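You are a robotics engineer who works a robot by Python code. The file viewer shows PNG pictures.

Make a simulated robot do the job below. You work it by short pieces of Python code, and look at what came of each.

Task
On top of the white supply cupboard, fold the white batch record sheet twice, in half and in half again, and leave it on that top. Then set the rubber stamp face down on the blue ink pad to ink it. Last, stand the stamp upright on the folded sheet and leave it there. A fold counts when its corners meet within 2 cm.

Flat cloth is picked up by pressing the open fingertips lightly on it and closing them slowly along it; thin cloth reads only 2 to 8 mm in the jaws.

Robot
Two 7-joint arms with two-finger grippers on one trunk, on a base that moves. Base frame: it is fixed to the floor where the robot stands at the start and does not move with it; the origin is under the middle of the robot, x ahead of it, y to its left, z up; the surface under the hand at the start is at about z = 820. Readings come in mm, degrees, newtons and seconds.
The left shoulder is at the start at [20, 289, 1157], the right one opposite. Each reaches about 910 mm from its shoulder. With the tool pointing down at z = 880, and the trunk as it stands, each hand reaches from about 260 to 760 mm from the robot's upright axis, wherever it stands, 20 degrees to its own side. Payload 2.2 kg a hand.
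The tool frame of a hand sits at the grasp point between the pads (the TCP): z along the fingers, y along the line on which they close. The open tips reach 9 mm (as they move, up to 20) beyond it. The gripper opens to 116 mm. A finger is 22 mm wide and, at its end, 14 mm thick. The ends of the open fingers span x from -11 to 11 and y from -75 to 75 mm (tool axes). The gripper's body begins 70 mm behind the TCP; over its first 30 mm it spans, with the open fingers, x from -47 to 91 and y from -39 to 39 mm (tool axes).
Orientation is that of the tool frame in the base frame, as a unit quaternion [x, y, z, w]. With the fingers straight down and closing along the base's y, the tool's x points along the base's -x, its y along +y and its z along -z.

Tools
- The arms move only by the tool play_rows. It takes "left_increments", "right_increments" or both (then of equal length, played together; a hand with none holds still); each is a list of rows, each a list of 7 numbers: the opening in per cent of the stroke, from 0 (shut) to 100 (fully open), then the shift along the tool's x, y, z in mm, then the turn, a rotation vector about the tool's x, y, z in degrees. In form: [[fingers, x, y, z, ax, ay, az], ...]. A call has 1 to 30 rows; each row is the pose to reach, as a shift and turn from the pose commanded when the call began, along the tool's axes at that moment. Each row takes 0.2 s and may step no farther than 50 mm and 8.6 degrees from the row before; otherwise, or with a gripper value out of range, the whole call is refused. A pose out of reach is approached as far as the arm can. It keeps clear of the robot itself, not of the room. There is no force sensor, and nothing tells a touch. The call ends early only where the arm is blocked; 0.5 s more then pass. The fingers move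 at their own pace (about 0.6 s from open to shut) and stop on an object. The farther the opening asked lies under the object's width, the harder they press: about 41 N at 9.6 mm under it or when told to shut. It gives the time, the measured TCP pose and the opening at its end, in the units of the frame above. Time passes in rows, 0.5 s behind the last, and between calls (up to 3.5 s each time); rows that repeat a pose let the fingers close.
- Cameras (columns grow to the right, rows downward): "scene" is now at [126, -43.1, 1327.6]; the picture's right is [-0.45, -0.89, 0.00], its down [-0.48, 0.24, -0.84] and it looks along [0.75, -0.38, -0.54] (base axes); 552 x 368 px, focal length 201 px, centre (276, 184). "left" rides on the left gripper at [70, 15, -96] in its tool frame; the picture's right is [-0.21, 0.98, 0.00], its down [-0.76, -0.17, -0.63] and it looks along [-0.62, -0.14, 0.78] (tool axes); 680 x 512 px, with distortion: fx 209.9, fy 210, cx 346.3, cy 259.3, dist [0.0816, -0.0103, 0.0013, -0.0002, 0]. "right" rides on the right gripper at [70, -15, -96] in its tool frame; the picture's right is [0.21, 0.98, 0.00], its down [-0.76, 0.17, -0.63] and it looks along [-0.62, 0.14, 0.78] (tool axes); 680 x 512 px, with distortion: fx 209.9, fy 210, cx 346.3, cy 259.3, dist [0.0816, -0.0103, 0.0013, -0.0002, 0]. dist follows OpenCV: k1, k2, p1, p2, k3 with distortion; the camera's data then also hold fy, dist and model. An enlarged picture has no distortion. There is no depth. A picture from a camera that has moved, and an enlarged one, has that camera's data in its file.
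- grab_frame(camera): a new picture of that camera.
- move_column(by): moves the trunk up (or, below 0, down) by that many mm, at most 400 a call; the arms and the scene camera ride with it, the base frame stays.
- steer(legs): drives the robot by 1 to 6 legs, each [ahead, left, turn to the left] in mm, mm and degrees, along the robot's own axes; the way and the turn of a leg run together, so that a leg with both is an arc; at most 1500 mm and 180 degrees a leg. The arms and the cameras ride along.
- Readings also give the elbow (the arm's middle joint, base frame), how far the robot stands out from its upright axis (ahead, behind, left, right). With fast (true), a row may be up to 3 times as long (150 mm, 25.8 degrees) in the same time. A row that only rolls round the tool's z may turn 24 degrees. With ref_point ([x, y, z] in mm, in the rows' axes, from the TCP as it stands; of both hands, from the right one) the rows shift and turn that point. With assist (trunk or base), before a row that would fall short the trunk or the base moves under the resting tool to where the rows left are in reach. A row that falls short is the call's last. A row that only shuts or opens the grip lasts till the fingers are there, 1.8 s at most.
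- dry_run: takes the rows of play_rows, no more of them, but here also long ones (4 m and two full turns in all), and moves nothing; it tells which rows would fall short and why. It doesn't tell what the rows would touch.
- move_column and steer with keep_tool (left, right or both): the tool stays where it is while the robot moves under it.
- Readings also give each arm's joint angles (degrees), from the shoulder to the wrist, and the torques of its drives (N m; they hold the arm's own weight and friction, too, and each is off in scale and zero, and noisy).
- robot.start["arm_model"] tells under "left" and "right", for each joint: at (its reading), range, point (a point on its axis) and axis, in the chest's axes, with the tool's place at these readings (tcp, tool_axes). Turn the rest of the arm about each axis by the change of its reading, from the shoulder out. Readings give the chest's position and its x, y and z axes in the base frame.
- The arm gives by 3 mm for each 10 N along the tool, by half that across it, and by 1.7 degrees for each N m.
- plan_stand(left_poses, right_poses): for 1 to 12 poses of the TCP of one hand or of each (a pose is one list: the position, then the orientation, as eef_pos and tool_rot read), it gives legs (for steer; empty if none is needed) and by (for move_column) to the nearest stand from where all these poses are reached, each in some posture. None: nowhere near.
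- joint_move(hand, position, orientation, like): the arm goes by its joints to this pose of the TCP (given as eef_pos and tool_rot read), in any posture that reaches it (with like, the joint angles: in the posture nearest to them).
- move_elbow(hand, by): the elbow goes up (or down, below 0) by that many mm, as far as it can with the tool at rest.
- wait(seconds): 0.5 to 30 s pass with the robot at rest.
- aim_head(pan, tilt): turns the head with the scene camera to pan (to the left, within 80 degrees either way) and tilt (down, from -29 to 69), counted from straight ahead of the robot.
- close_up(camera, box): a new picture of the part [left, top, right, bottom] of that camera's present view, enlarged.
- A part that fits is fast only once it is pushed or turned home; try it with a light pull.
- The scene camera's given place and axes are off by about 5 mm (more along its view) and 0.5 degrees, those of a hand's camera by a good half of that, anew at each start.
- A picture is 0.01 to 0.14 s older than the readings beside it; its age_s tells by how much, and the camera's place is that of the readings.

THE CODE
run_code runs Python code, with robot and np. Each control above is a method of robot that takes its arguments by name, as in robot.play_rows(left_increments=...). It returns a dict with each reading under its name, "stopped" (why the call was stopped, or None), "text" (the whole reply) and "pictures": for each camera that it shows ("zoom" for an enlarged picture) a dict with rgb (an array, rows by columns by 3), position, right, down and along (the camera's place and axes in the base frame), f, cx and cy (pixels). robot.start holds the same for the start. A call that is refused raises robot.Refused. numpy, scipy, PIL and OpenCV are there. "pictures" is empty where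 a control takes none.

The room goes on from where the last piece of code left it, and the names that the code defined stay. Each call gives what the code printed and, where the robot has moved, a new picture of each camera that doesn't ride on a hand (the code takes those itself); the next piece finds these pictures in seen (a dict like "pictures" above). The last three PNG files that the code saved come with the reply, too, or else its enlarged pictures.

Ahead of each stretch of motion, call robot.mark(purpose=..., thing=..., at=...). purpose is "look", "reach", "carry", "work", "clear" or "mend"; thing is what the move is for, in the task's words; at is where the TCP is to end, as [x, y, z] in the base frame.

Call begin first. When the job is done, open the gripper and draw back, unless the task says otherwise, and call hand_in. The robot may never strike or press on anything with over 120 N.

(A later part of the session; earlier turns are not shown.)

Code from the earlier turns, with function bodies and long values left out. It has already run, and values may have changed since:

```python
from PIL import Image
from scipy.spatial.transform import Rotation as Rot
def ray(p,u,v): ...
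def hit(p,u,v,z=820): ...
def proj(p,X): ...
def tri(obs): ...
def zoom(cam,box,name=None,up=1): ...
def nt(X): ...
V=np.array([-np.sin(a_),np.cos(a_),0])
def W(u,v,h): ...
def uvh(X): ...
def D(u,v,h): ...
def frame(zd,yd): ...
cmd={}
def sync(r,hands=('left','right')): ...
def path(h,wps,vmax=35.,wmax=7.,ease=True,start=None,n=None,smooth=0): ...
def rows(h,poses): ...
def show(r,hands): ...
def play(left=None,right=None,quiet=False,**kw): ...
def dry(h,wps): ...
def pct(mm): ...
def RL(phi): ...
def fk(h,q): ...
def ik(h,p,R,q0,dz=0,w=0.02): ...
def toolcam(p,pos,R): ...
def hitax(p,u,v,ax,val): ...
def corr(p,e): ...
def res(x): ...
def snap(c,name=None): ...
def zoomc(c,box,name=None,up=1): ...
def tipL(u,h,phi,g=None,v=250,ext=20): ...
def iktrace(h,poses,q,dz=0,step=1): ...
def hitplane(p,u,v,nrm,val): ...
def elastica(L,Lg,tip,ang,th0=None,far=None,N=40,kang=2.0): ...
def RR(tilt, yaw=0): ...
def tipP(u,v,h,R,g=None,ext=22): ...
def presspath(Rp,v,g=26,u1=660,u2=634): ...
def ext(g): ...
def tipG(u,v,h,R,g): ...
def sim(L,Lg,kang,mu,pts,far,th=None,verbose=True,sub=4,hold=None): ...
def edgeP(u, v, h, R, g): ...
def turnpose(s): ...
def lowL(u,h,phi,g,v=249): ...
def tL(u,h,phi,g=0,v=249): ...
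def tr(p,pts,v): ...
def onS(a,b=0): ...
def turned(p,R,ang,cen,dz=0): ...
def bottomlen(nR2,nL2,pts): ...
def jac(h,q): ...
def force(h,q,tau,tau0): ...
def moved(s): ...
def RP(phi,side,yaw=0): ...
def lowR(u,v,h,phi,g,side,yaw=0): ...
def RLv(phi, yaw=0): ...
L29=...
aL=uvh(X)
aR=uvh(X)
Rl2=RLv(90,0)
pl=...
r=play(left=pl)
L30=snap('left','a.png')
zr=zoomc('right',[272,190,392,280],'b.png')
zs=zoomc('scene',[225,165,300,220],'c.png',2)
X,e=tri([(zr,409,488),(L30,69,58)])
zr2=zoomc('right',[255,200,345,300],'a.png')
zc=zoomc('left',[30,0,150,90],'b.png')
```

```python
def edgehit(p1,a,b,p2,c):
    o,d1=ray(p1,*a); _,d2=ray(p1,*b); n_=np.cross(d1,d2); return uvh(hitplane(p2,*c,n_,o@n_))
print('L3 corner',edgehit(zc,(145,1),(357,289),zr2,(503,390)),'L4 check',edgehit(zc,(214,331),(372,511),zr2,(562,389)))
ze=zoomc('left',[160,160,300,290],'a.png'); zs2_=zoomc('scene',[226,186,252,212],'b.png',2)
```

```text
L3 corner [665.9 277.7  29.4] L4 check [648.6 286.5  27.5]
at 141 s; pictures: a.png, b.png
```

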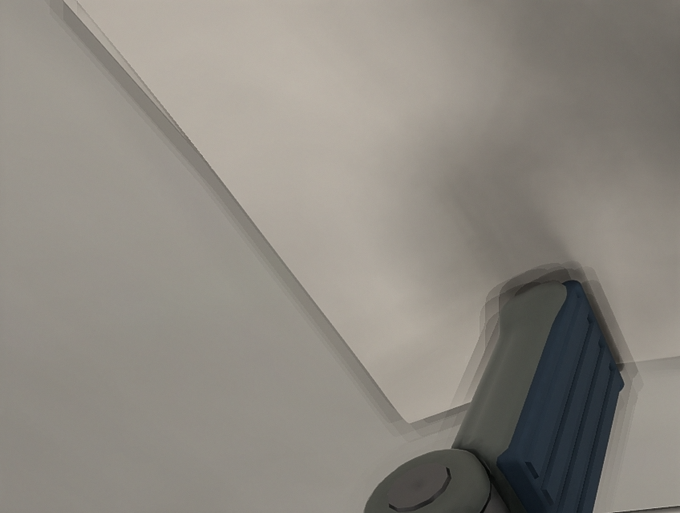

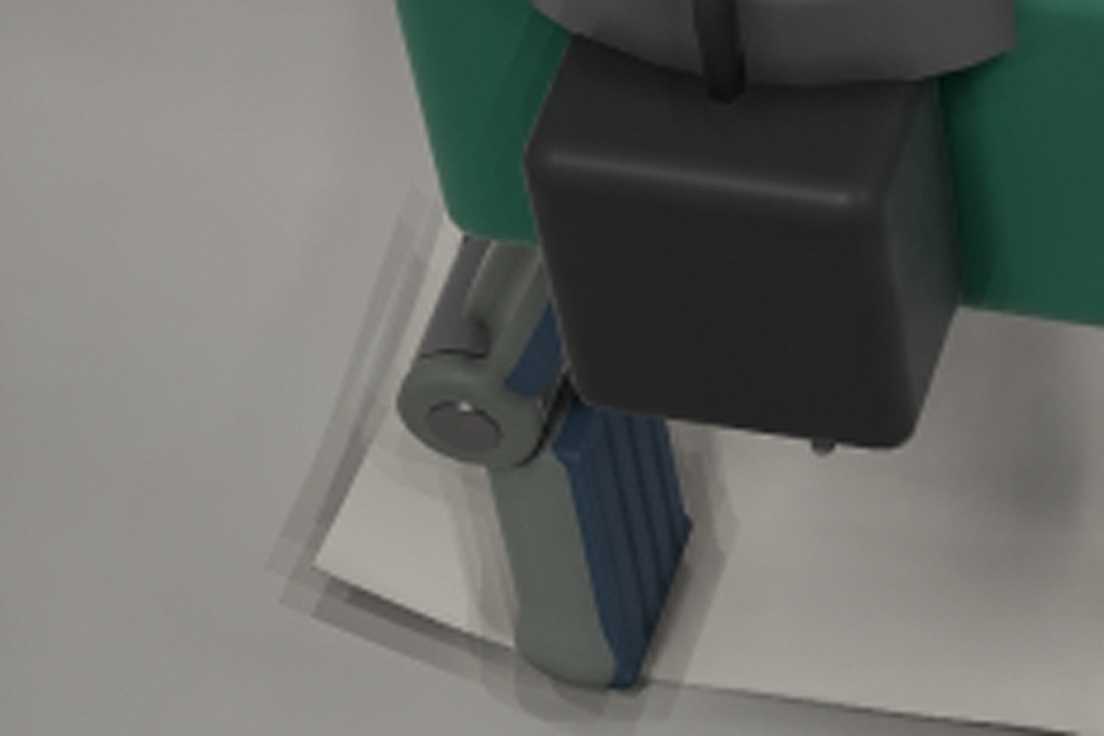

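```python
p0=cmd['left'][0]
pl=path('left',[(p0+D(0,0,35),None,58)],n=3)
pl+=path('left',[tipG(620,232,62,RLv(97,0),56),tipG(684,245,48,RLv(104,0),54)],start=pl[-1],n=8,smooth=1)
pr=[cmd['right']]*2+path('right',[edgeP(580,110,50,RR(34,72),8),edgeP(628,128,26,RR(36,90),4)],n=9,smooth=1)
d=robot.dry_run(left_increments=rows('left',pl),right_increments=rows('right',pr))['text']; print(d)
if 'every row' in d:
    robot.mark(purpose='mend',thing='batch record sheet',at=[float(x) for x in pl[-1][0]])
    r=play(left=pl,right=pr)
    L31=snap('left','a.png'); R31=snap('right','b.png'); zs=zoomc('scene',[225,165,300,220],'c.png',2)
```

```text
every row is in reach
left uvh [689.7 242.2  65.4] err [ 0.9 -2.8 -1.7] rot err 0.4 gap 61.2 elbow nt [ 433.3  448.3 1204.6] q [98.0, 7.8, 55.8, 57.1, -55.1, -78.4, -145.3] tau [31.16, 0.64, 2.13, -4.2, 0.16, -0.1, -0.18]
right uvh [629.5 125.3  46.2] err [ 1.5 -1.3 -0.4] rot err 0.2 gap 5.4 elbow nt [ 524.9 -249.2 1161.1] q [90.2, 20.5, 68.0, 90.0, -73.4, -34.0, -26.9] tau [23.77, 0.85, 10.06, -0.31, 0.06, 0.94, 0.12]
chest [130.7, 27.1, 1169.2] stopped None
at 144 s; pictures: scene, a.png, b.png, c.png
```

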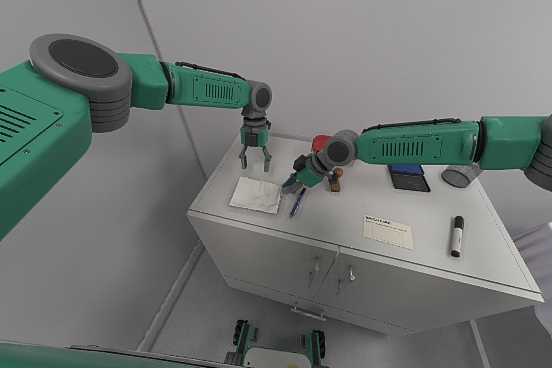

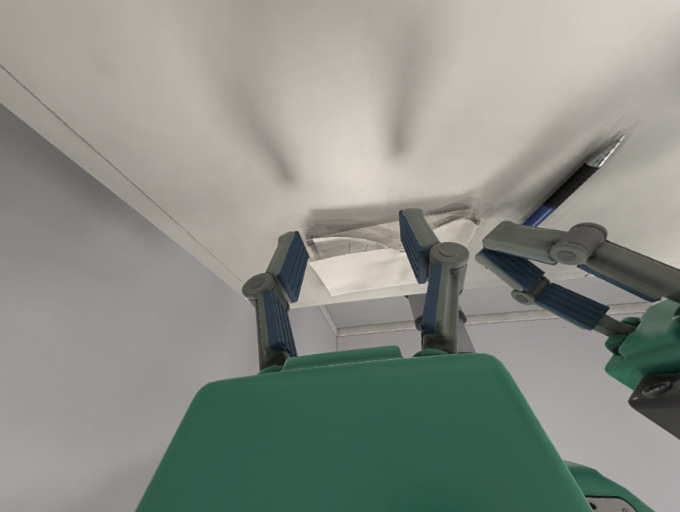

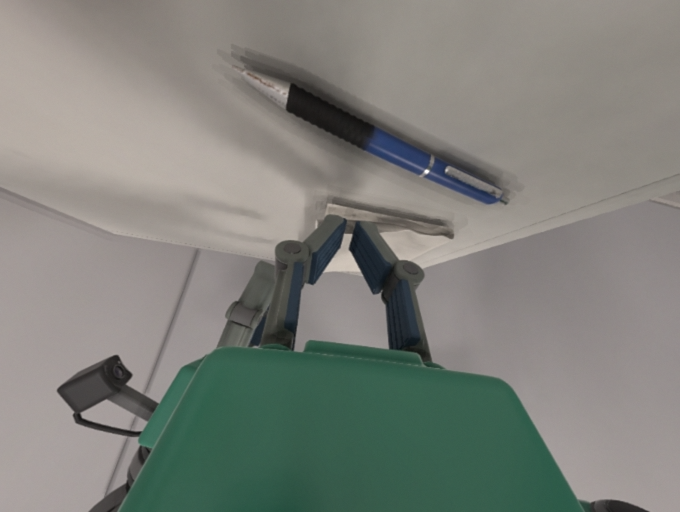

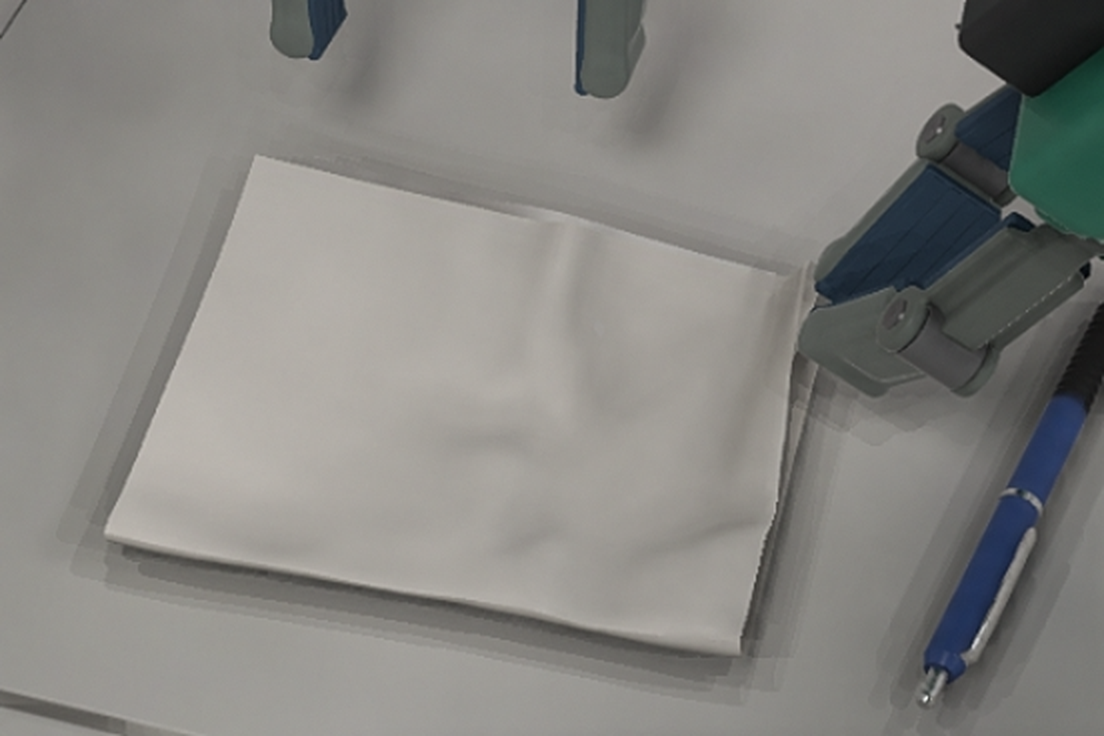

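```python
za=zoomc('left',[290,195,410,305],'a.png'); zb=zoomc('left',[400,185,500,265],'b.png'); zr=zoomc('right',[300,180,470,290],'c.png')
```

```text
at 144 s; pictures: a.png, b.png, c.png
```

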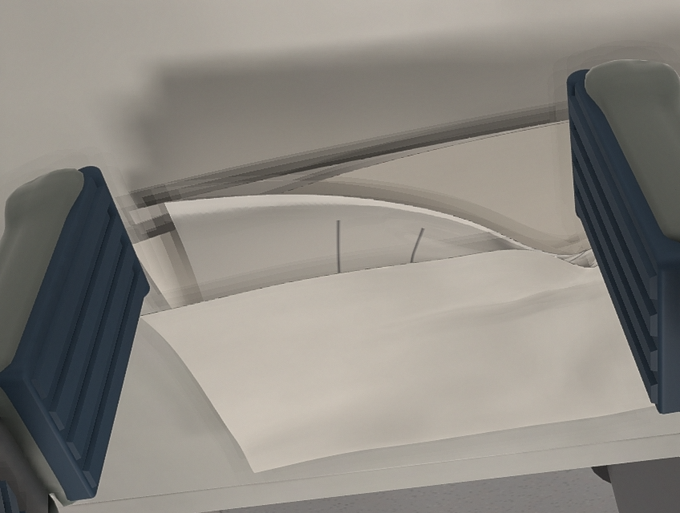

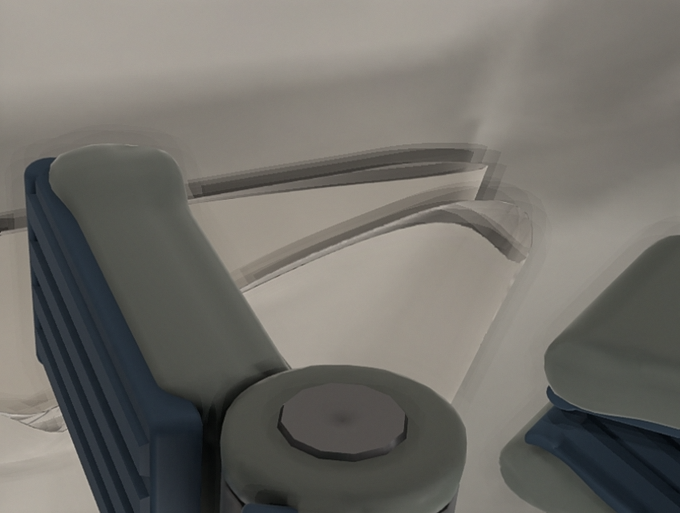

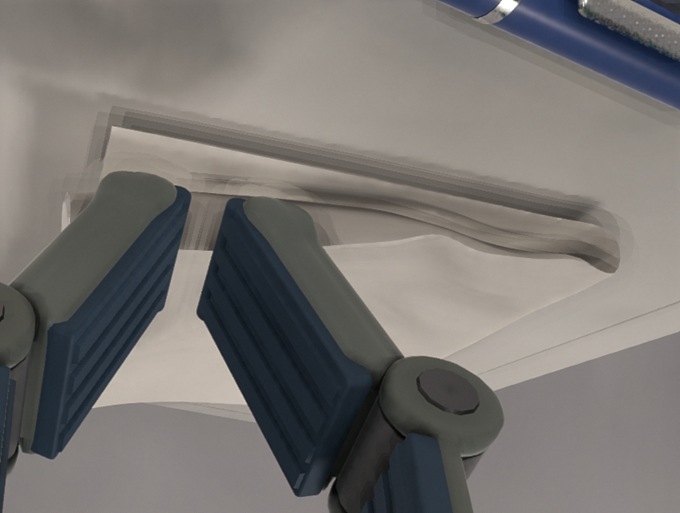

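```python
X,e=tri([(za,141,316),(zs,256/2,155/2)]); print('L4',uvh(X),e)
X,e=tri([(za,254,472),(zs,105/2,533/2)]); print('nose L',uvh(X),e)
X,e=tri([(zb,487,167),(zr,112,127)]); print('bottom R',uvh(X),e)
X,e=tri([(zb,530,240),(zr,63,205),(zs,808/2,264/2)]); print('top R',uvh(X),e)
X,e=tri([(zr,618,255),(zs,742/2,648/2)]); print('nose R',uvh(X),e)
X,e=tri([(za,580,266),(zs,560/2,216/2)]); print('ridge',uvh(X),e)
print('L3',[uvh(hit(za,163,203,816+h)) for h in (8,12,16,20)])
print('L2',[uvh(hit(za,134,244,816+h)) for h in (3,6,9)])
zc=zoomc('left',[300,222,335,262],'a.png')
```

```text
L4 [650.2 286.5  35.3] [0.2, 0.2]
nose L [549.  292.4  15.4] [0.4, 0.4]
bottom R [644.4 146.1   8.2] [1.2, 1.2]
top R [649.7 149.2  24.5] [0.8, 0.8, 1.0]
nose R [547.2 146.8  13.9] [0.3, 0.3]
ridge [643.7 209.1  36.2] [0.1, 0.1]
L3 [array([649.5, 284. ,   8. ]), array([653.5, 282.4,  12. ]), array([657.6, 280.8,  16. ]), array([661.6, 279.2,  20. ])]
L2 [array([634., 296.,   3.]), array([637.2, 294.6,   6. ]), array([640.5, 293.2,   9. ])]
at 144 s; pictures: a.png
```

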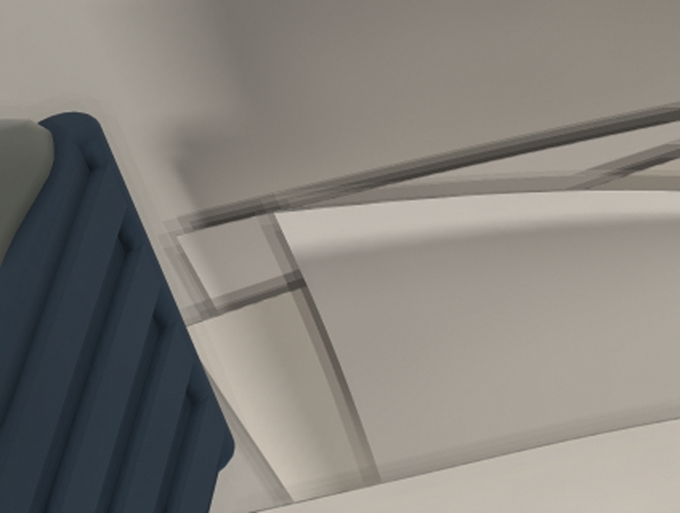

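```python
Rl3=RLv(93,0)
pl=path('left',[tipG(645,222,50,RLv(97,0),5),tipG(630,212,42,Rl3,0)],n=5)
pl+=path('left',[tipG(631,212,2,Rl3,0)],start=pl[-1],n=6); pl+=[pl[-1]]
d=robot.dry_run(left_increments=rows('left',pl))['text']; print(d)
if 'every row' in d:
    robot.mark(purpose='work',thing='batch record sheet',at=[float(x) for x in pl[-1][0]])
    r=play(left=pl)
    L32=snap('left'); za=zoomc('left',[180,150,500,330],'a.png'); zr=zoomc('right',[280,170,480,300],'b.png'); zs=zoomc('scene',[225,165,300,220],'c.png',2)
```

```text
every row is in reach
left uvh [631.5 211.4  23.7] err [-0.4 -0.6  4.9] rot err 0.5 gap 0.0 elbow nt [ 422.4  465.3 1230.4] q [102.0, 11.0, 50.7, 82.4, -67.2, -57.4, -124.8] tau [21.45, -0.67, 1.99, -1.81, -0.16, 0.67, -0.32]
chest [128.7, 26.5, 1171.9] stopped None
at 146 s; pictures: scene, a.png, b.png, c.png
```

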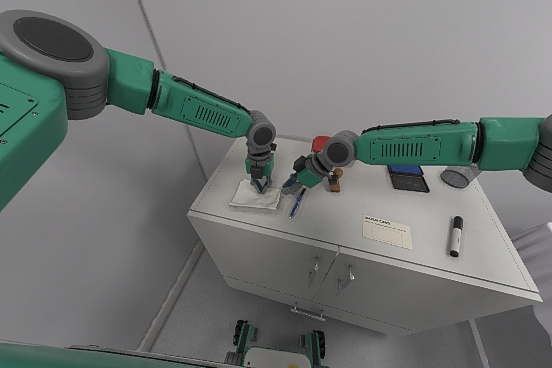

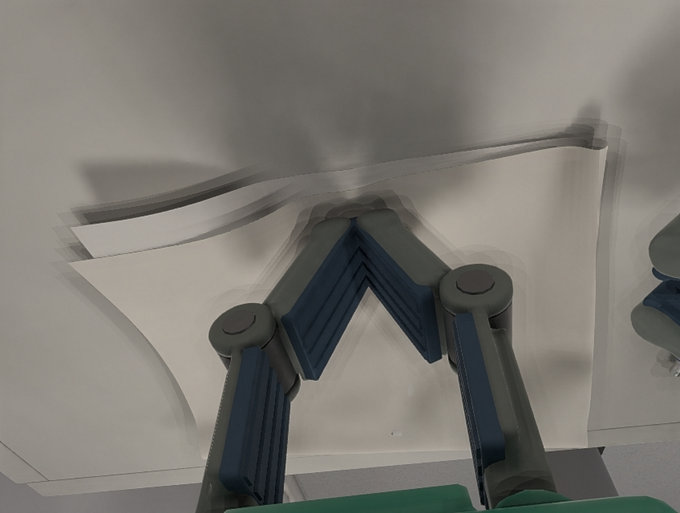

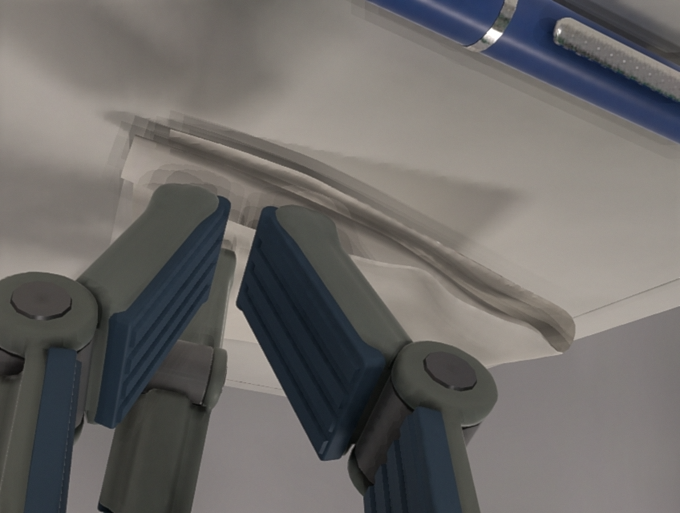

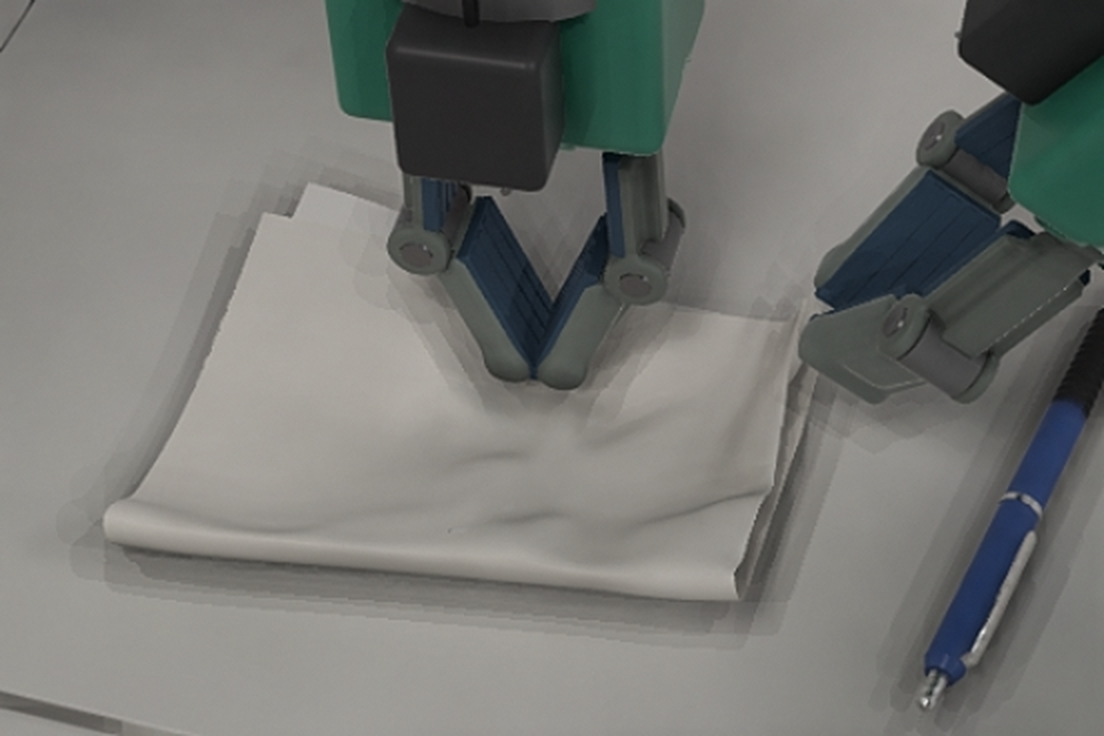

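```python
X,e=tri([(za,70,227),(zs,308/2,183/2)]); print('L3',uvh(X),e)
X,e=tri([(za,68,263),(zs,263/2,213/2)]); print('L4',uvh(X),e)
X,e=tri([(za,587,447),(zs,737/2,590/2),(zr,574,338)]); print('nose R',uvh(X),e)
X,e=tri([(za,606,148),(zr,121,179)]); print('top R',uvh(X),e)
print('bottom R',uvh(hit(zr,170,129,816+4)))
print('nose L',[uvh(hit(zs,103/2,522/2,816+h)) for h in (12,18)])
zc=zoomc('left',[200,225,270,300],'a.png')
```

```text
L3 [661.4 279.9  17. ] [0.1, 0.1]
L4 [650.6 288.5  15.6] [0.2, 0.2]
nose R [549.2 149.   33.1] [0.6, 0.5, 0.4]
top R [651.2 150.6  15.7] [1.1, 1.1]
bottom R [642.  148.4   4. ]
nose L [array([554.6, 296.3,  12. ]), array([550.6, 293.8,  18. ])]
at 146 s; pictures: a.png
```

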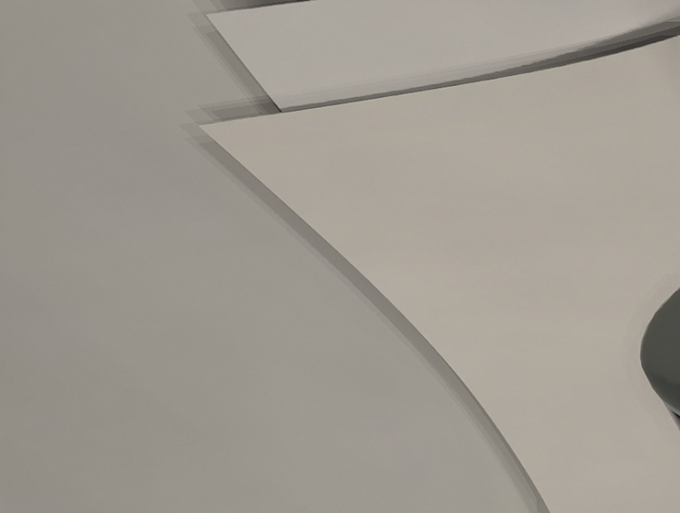

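```python
p0=cmd['left'][0]
pl=path('left',[(p0+D(0,0,38),None,0)],n=3)
pl+=path('left',[tipG(612,255,52,RL(90)*Rot.from_rotvec([0,0,np.radians(-25)]),90),tipG(606,273,48,RL(90),100)],start=pl[-1],wmax=8.3)
print(np.degrees((cmd['left'][1].inv()*RL(90)).as_rotvec()))
d=robot.dry_run(left_increments=rows('left',pl))['text']; print(len(pl),d)
if 'every row' in d:
    robot.mark(purpose='mend',thing='batch record sheet',at=[float(x) for x in tipG(606,273,4,RL(90),100)[0]])
    r=play(left=pl)
    L33=snap('left','a.png'); za=zoomc('left',[220,90,480,300],'b.png'); zs=zoomc('scene',[225,165,300,220],'c.png',2)
```

```text
[ -2.4   2.4 -90. ]
22 every row is in reach
left uvh [604.9 272.5  57.2] err [-1.1 -0.5 -1.2] rot err 0.3 gap 113.1 elbow nt [ 394.3  481.9 1312.2] q [117.5, 13.0, 34.9, 96.9, -58.3, -43.8, -37.9] tau [25.95, 0.54, 2.92, -5.51, 0.07, -0.04, -0.29]
chest [131.7, 28.0, 1169.7] stopped None
at 151 s; pictures: scene, a.png, b.png, c.png
```

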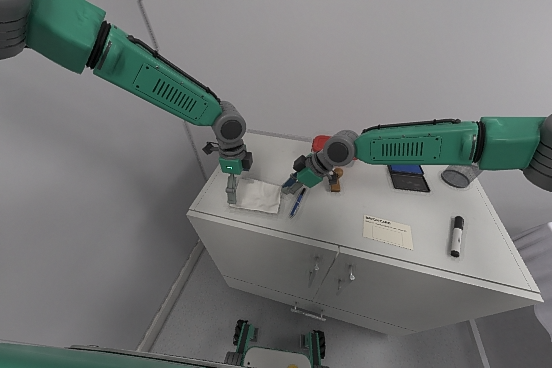

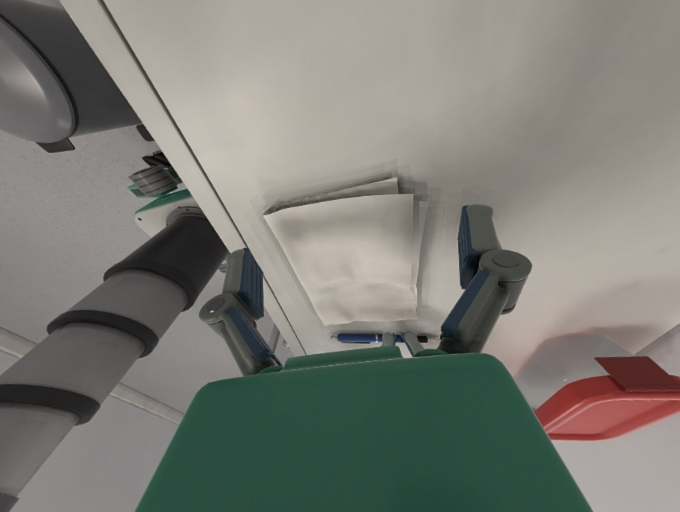

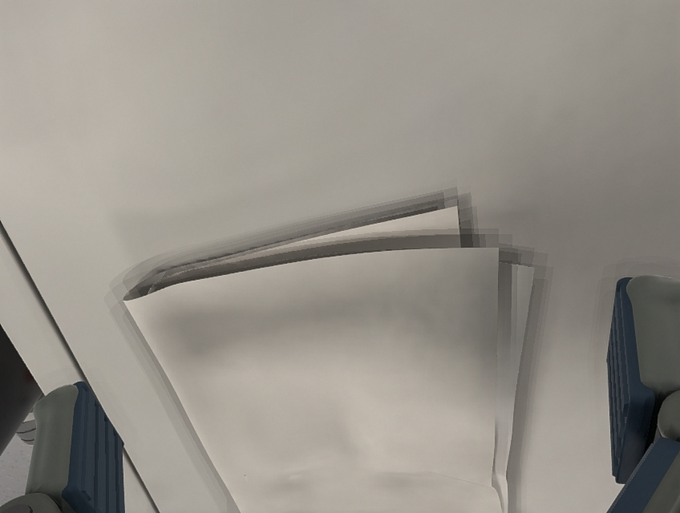

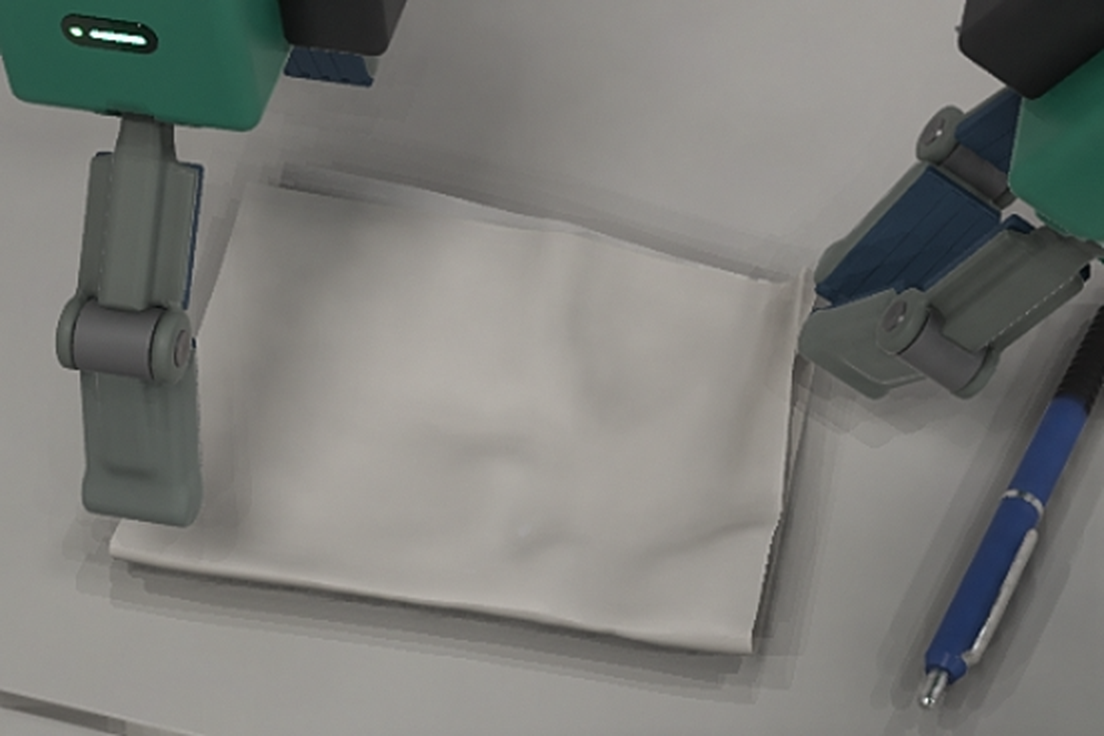

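```python
X,e=tri([(za,498,248),(zs,249/2,184/2)]); print('L4',uvh(X),e)
X,e=tri([(za,533,266),(zs,284/2,171/2)]); print('L3',uvh(X),e)
X,e=tri([(za,123,298),(zs,108/2,551/2)]); print('nose L',uvh(X),e)
print('L2',[uvh(hit(za,457,206,816+h)) for h in (6,10,14)],'L1',uvh(hit(za,455,196,816+3)))
zt=zoomc('left',[256,185,316,230],'a.png'); zc=zoomc('left',[370,160,445,220],'b.png')
```

```text
L4 [648.4 288.9  27.2] [0.2, 0.2]
L3 [656.4 282.2  25.8] [1.0, 1.0]
nose L [546.3 290.5  13.5] [0.7, 0.7]
L2 [array([642.8, 292.9,   6. ]), array([642.2, 294.4,  10. ]), array([641.6, 295.9,  14. ])] L1 [643.  294.5   3. ]
at 151 s; pictures: a.png, b.png
```

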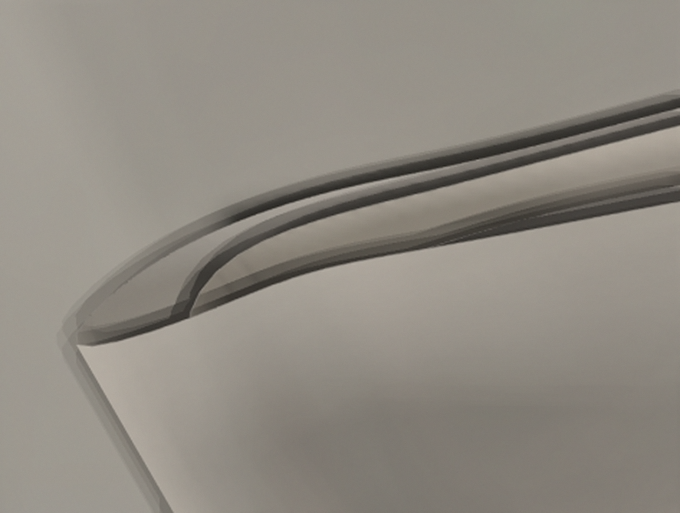

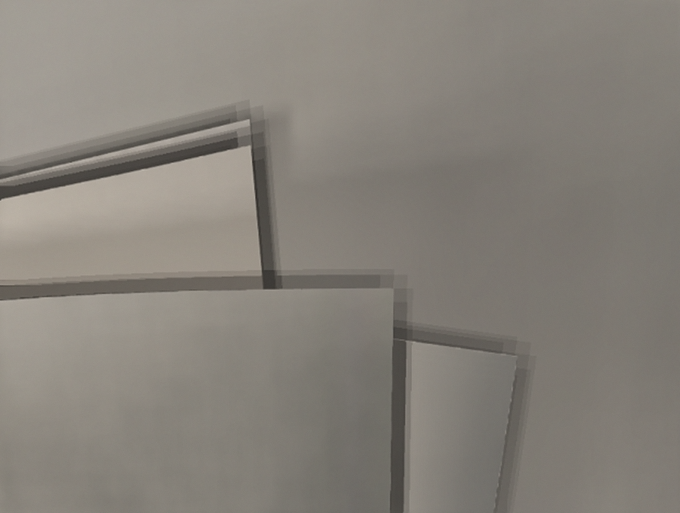

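```python
R9_=RL(90)
pl=path('left',[tipG(602,272,10,R9_,100)],n=4)
pl+=[tipG(602,272,h,R9_,g) for h,g in [(9.5,96),(9.5,92),(9,88),(8.5,84.5),(7,82),(5.5,81),(4.5,81),(4.5,81)]]
r=play(left=pl)
L34=snap('left'); za=zoomc('left',[200,110,490,320],'b.png'); zs=zoomc('scene',[225,165,300,220],'c.png',2); zr=zoomc('right',[280,170,480,300],'a.png')
```

```text
left uvh [602.2 270.6  18.7] err [ 0.2 -1.4 -1.3] rot err 0.6 gap 92.9 elbow nt [ 405.1  472.1 1291.3] q [113.7, 11.3, 33.1, 95.9, -60.7, -40.0, -35.8] tau [23.83, 0.57, 1.98, -4.0, 0.03, -0.17, -0.37]
chest [131.5, 27.8, 1169.8] stopped None
at 170 s; pictures: scene, b.png, c.png, a.png
```

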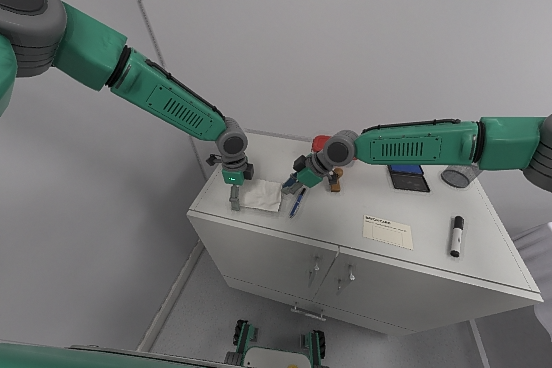

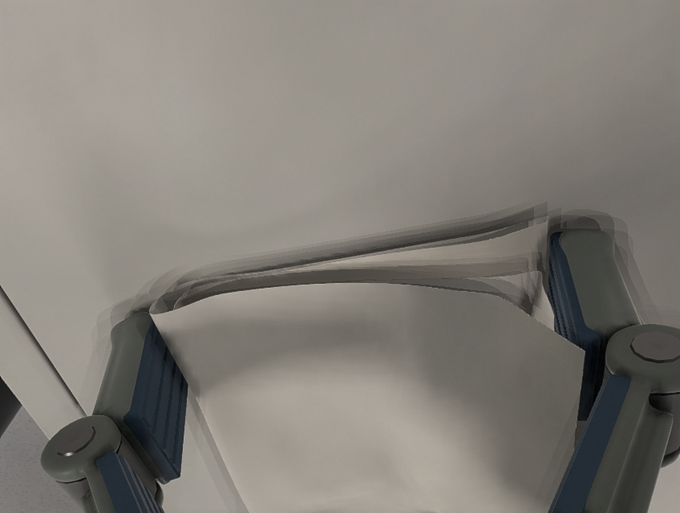

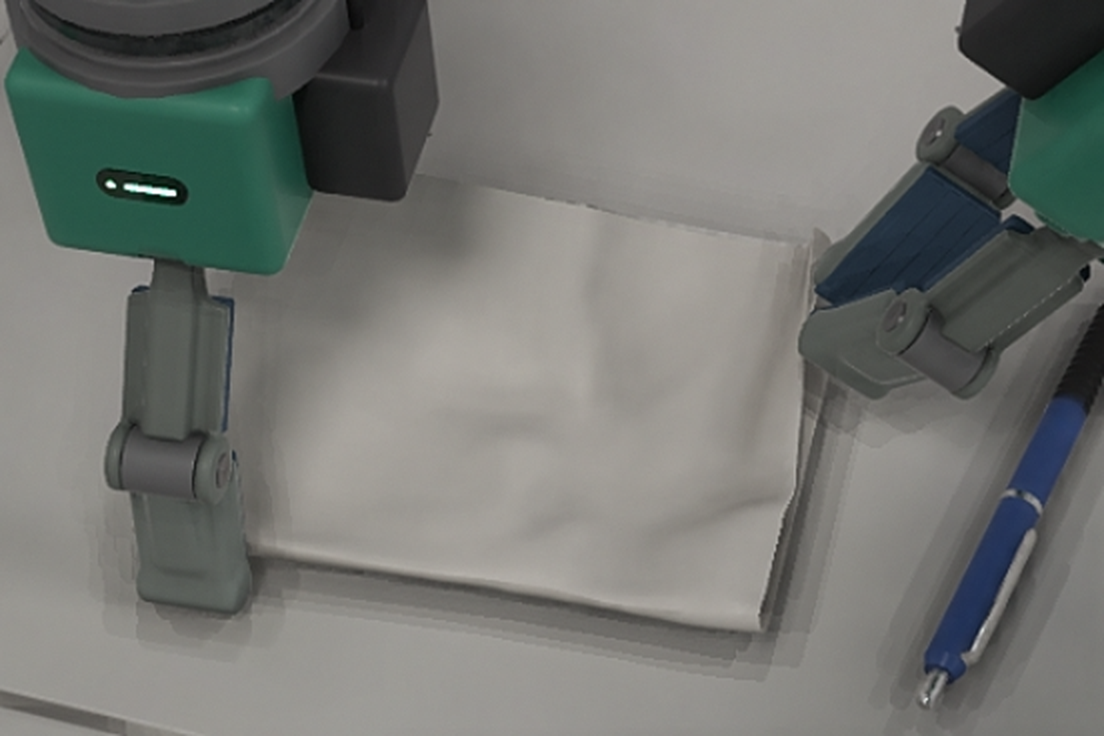

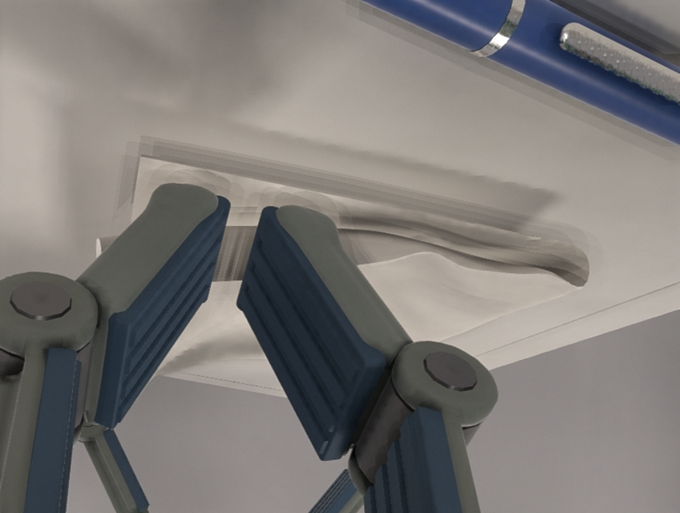

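```python
zt=zoomc('left',[256,210,316,255],'a.png'); zc=zoomc('left',[385,185,465,265],'b.png')
print('outer apex',uvh(hitplane(za,150,313,V,289)))
```

```text
outer apex [556.7 289.   14.7]
at 174 s; pictures: a.png, b.png
```

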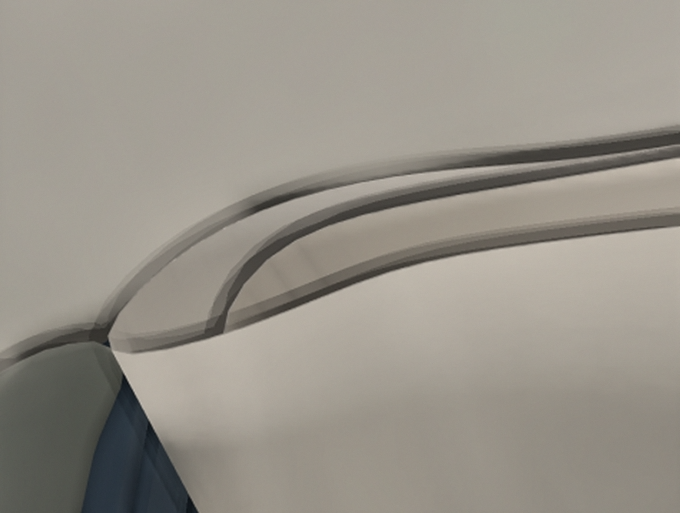

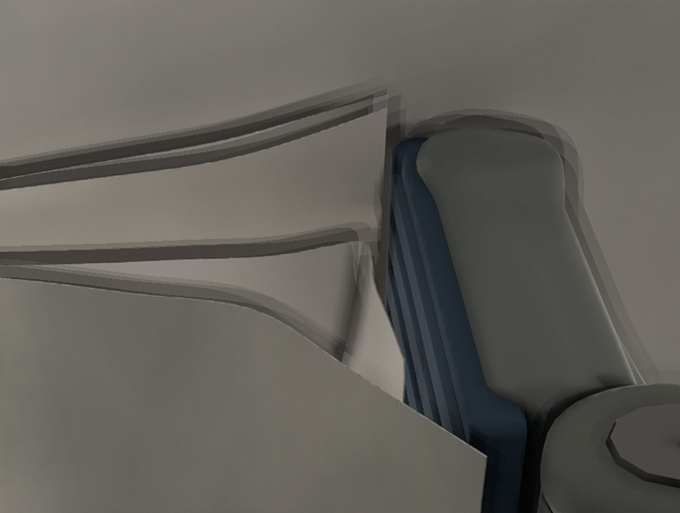

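```python
pl=[tipG(603,272,h,R9_,g) for h,g in [(6,88),(9,96),(16,100),(28,100),(38,100)]]
r=play(left=pl)
L35=snap('left'); za=zoomc('left',[220,110,480,310],'b.png'); zs=zoomc('scene',[225,165,300,220],'c.png',2); zc=zoomc('left',[375,160,465,240],'a.png')
```

```text
left uvh [602.1 271.5  47.3] err [-0.9 -0.5 -1.1] rot err 0.6 gap 114.5 elbow nt [ 394.   476.4 1306.2] q [116.7, 12.4, 34.2, 97.0, -58.7, -42.4, -37.1] tau [25.84, 1.4, 2.96, -5.17, 0.01, 0.0, -0.32]
chest [131.6, 28.0, 1169.8] stopped None
at 180 s; pictures: scene, b.png, c.png, a.png
```

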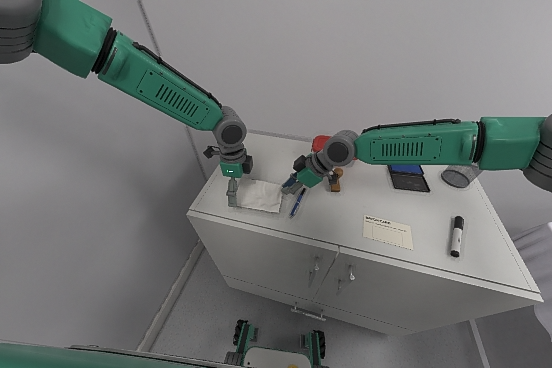

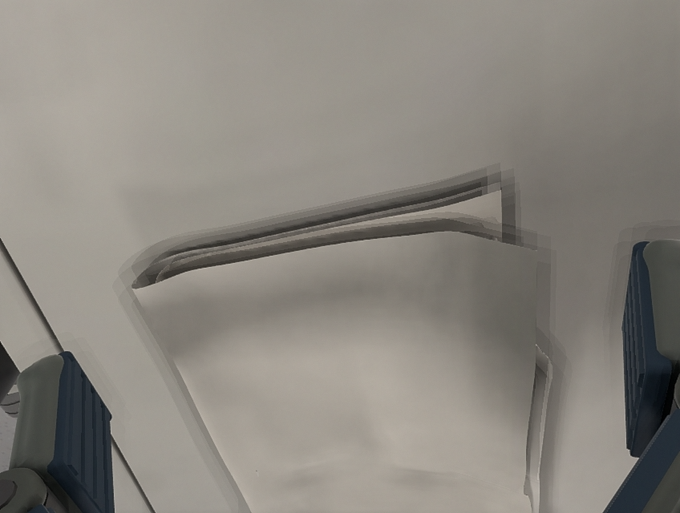

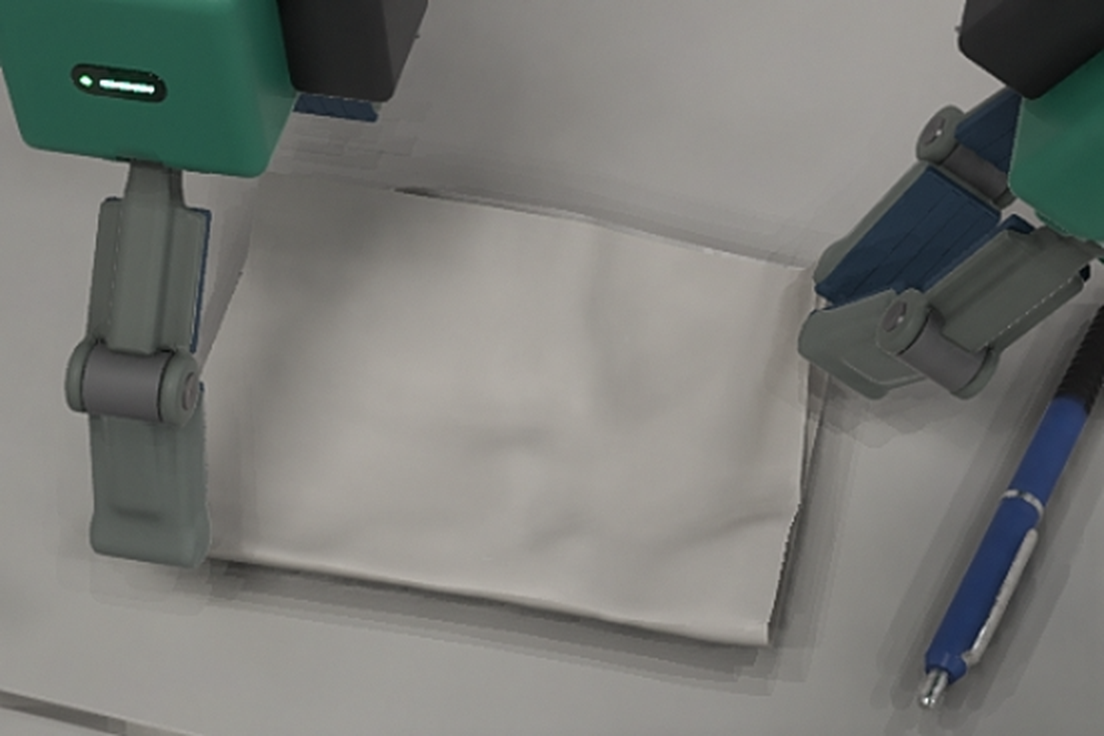

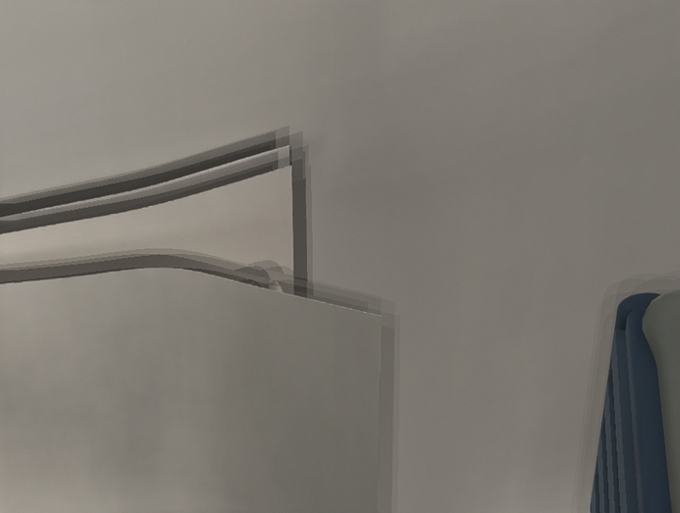

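```python
zc2=zoomc('left',[395,185,445,265],'a.png'); zr=zoomc('right',[300,235,360,285],'b.png')
zs2=zoomc('scene',[236,170,266,190]); im=zs2['rgb'].astype(float); im=np.clip((im-im.mean())*4+128,0,255).astype('uint8'); Image.fromarray(im).resize((1104,736),Image.LANCZOS).save('c.png')
print('L1',uvh(hit(zc,289,145,816+3)),'L2',[uvh(hit(zc,290,167,816+h)) for h in (6,10)],'L4',[uvh(hit(zc,381,315,816+h)) for h in (25,30,35)],'kink',[uvh(hit(zc,270,284,816+h)) for h in (10,15,20)])
```

```text
L1 [647.3 289.3   3. ] L2 [array([646.7, 288.3,   6. ]), array([645.8, 290. ,  10. ])] L4 [array([650.4, 280.7,  25. ]), array([649. , 283.5,  30. ]), array([647.5, 286.4,  35. ])] kink [array([643.5, 278. ,  10. ]), array([642.5, 280.7,  15. ]), array([641.5, 283.3,  20. ])]
at 180 s; pictures: a.png, b.png, c.png
```

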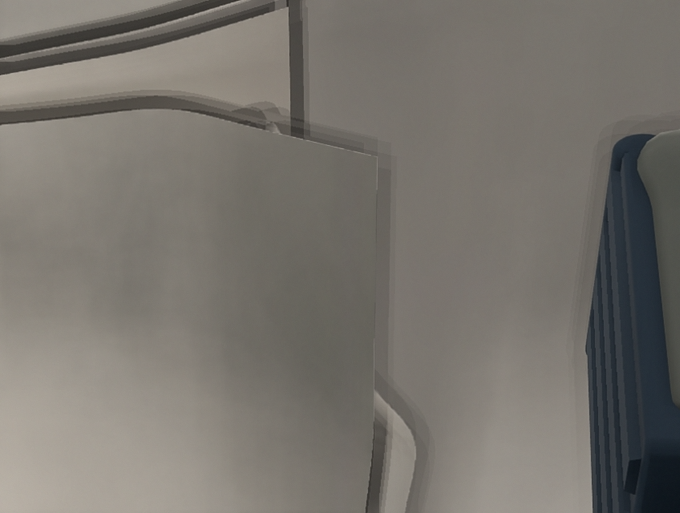

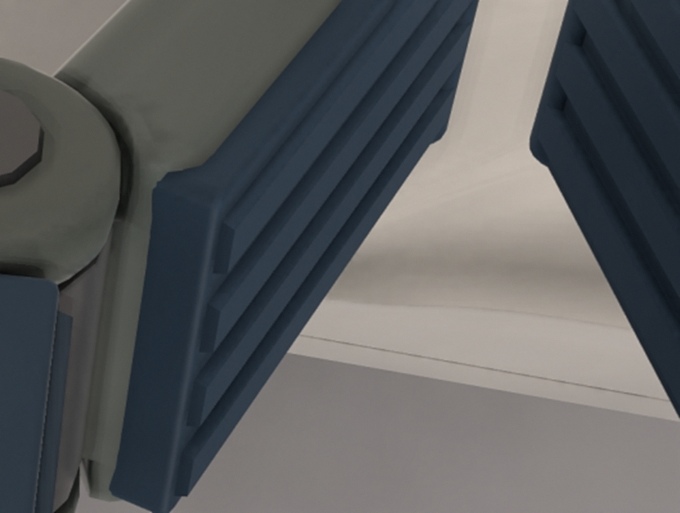

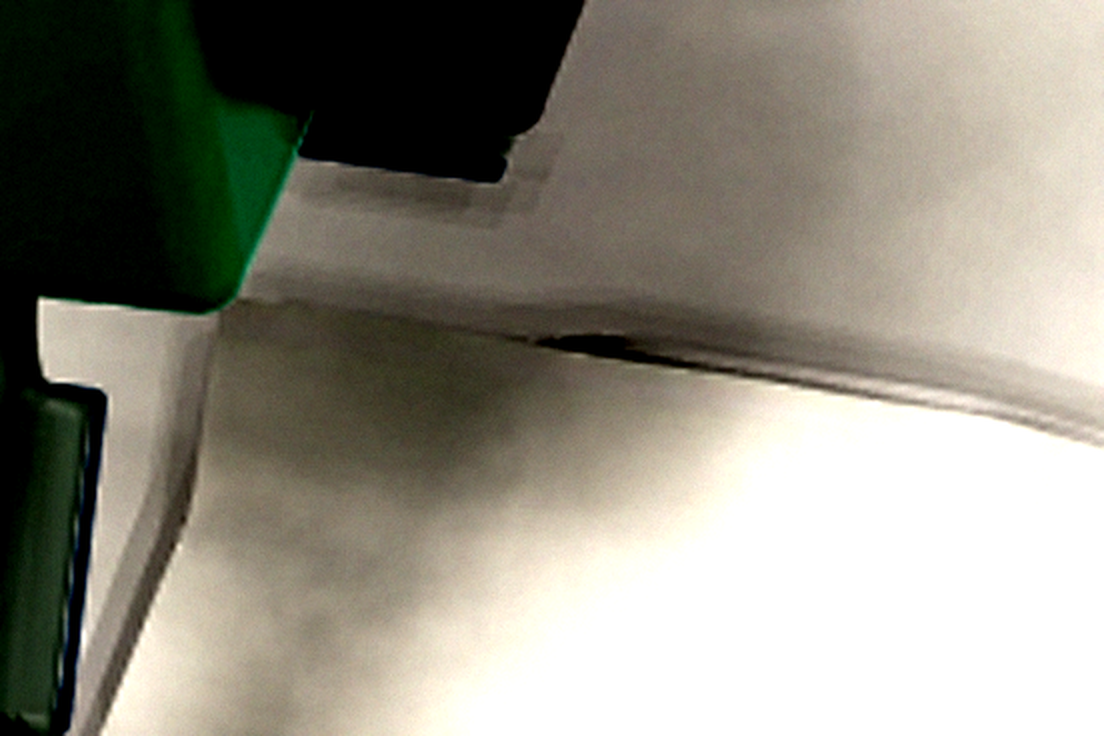

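```python
import inspect
pl=snap('left','l.png'); pr=snap('right','r.png'); ps=snap('scene','s.png')
```

```text
at 180 s; pictures: l.png, r.png, s.png
```

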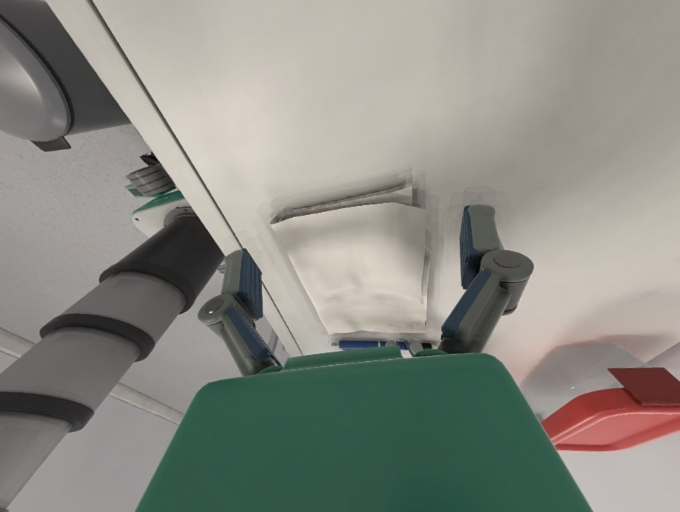

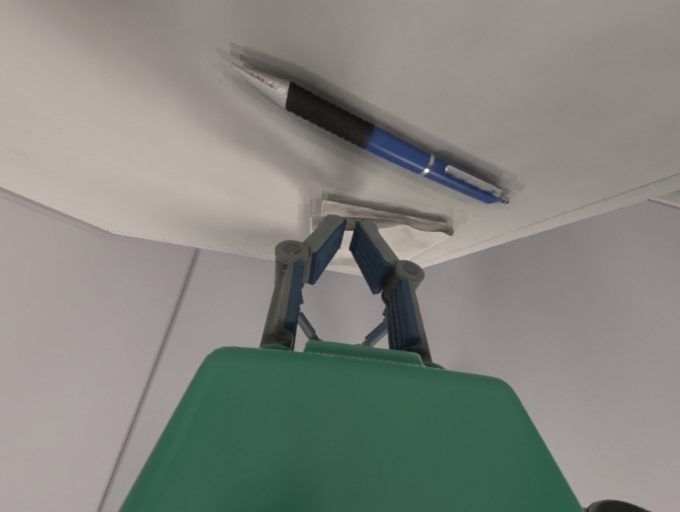

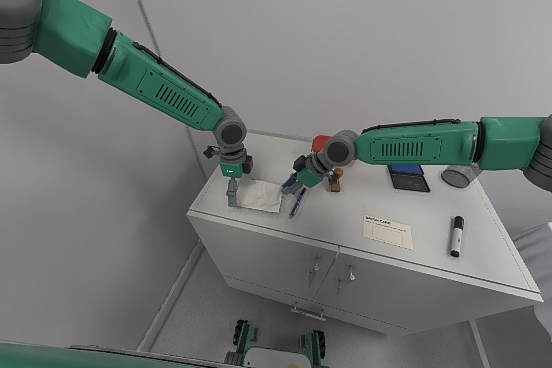

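```python
zl=zoomc('left',[255,150,445,260],'zl.png',2)
zl2=zoomc('left',[360,160,450,240],'zl2.png',1)
zs=zoomc('scene',[215,160,305,230],'zs.png',2)
print(zl['rgb'].shape, zl2['rgb'].shape, zs['rgb'].shape)
print(uvh(zl['position']))
```

```text
(513, 680, 3) (513, 680, 3) (368, 552, 3)
[616.5 347.7 141.8]
at 180 s; pictures: zl.png, zl2.png, zs.png
```

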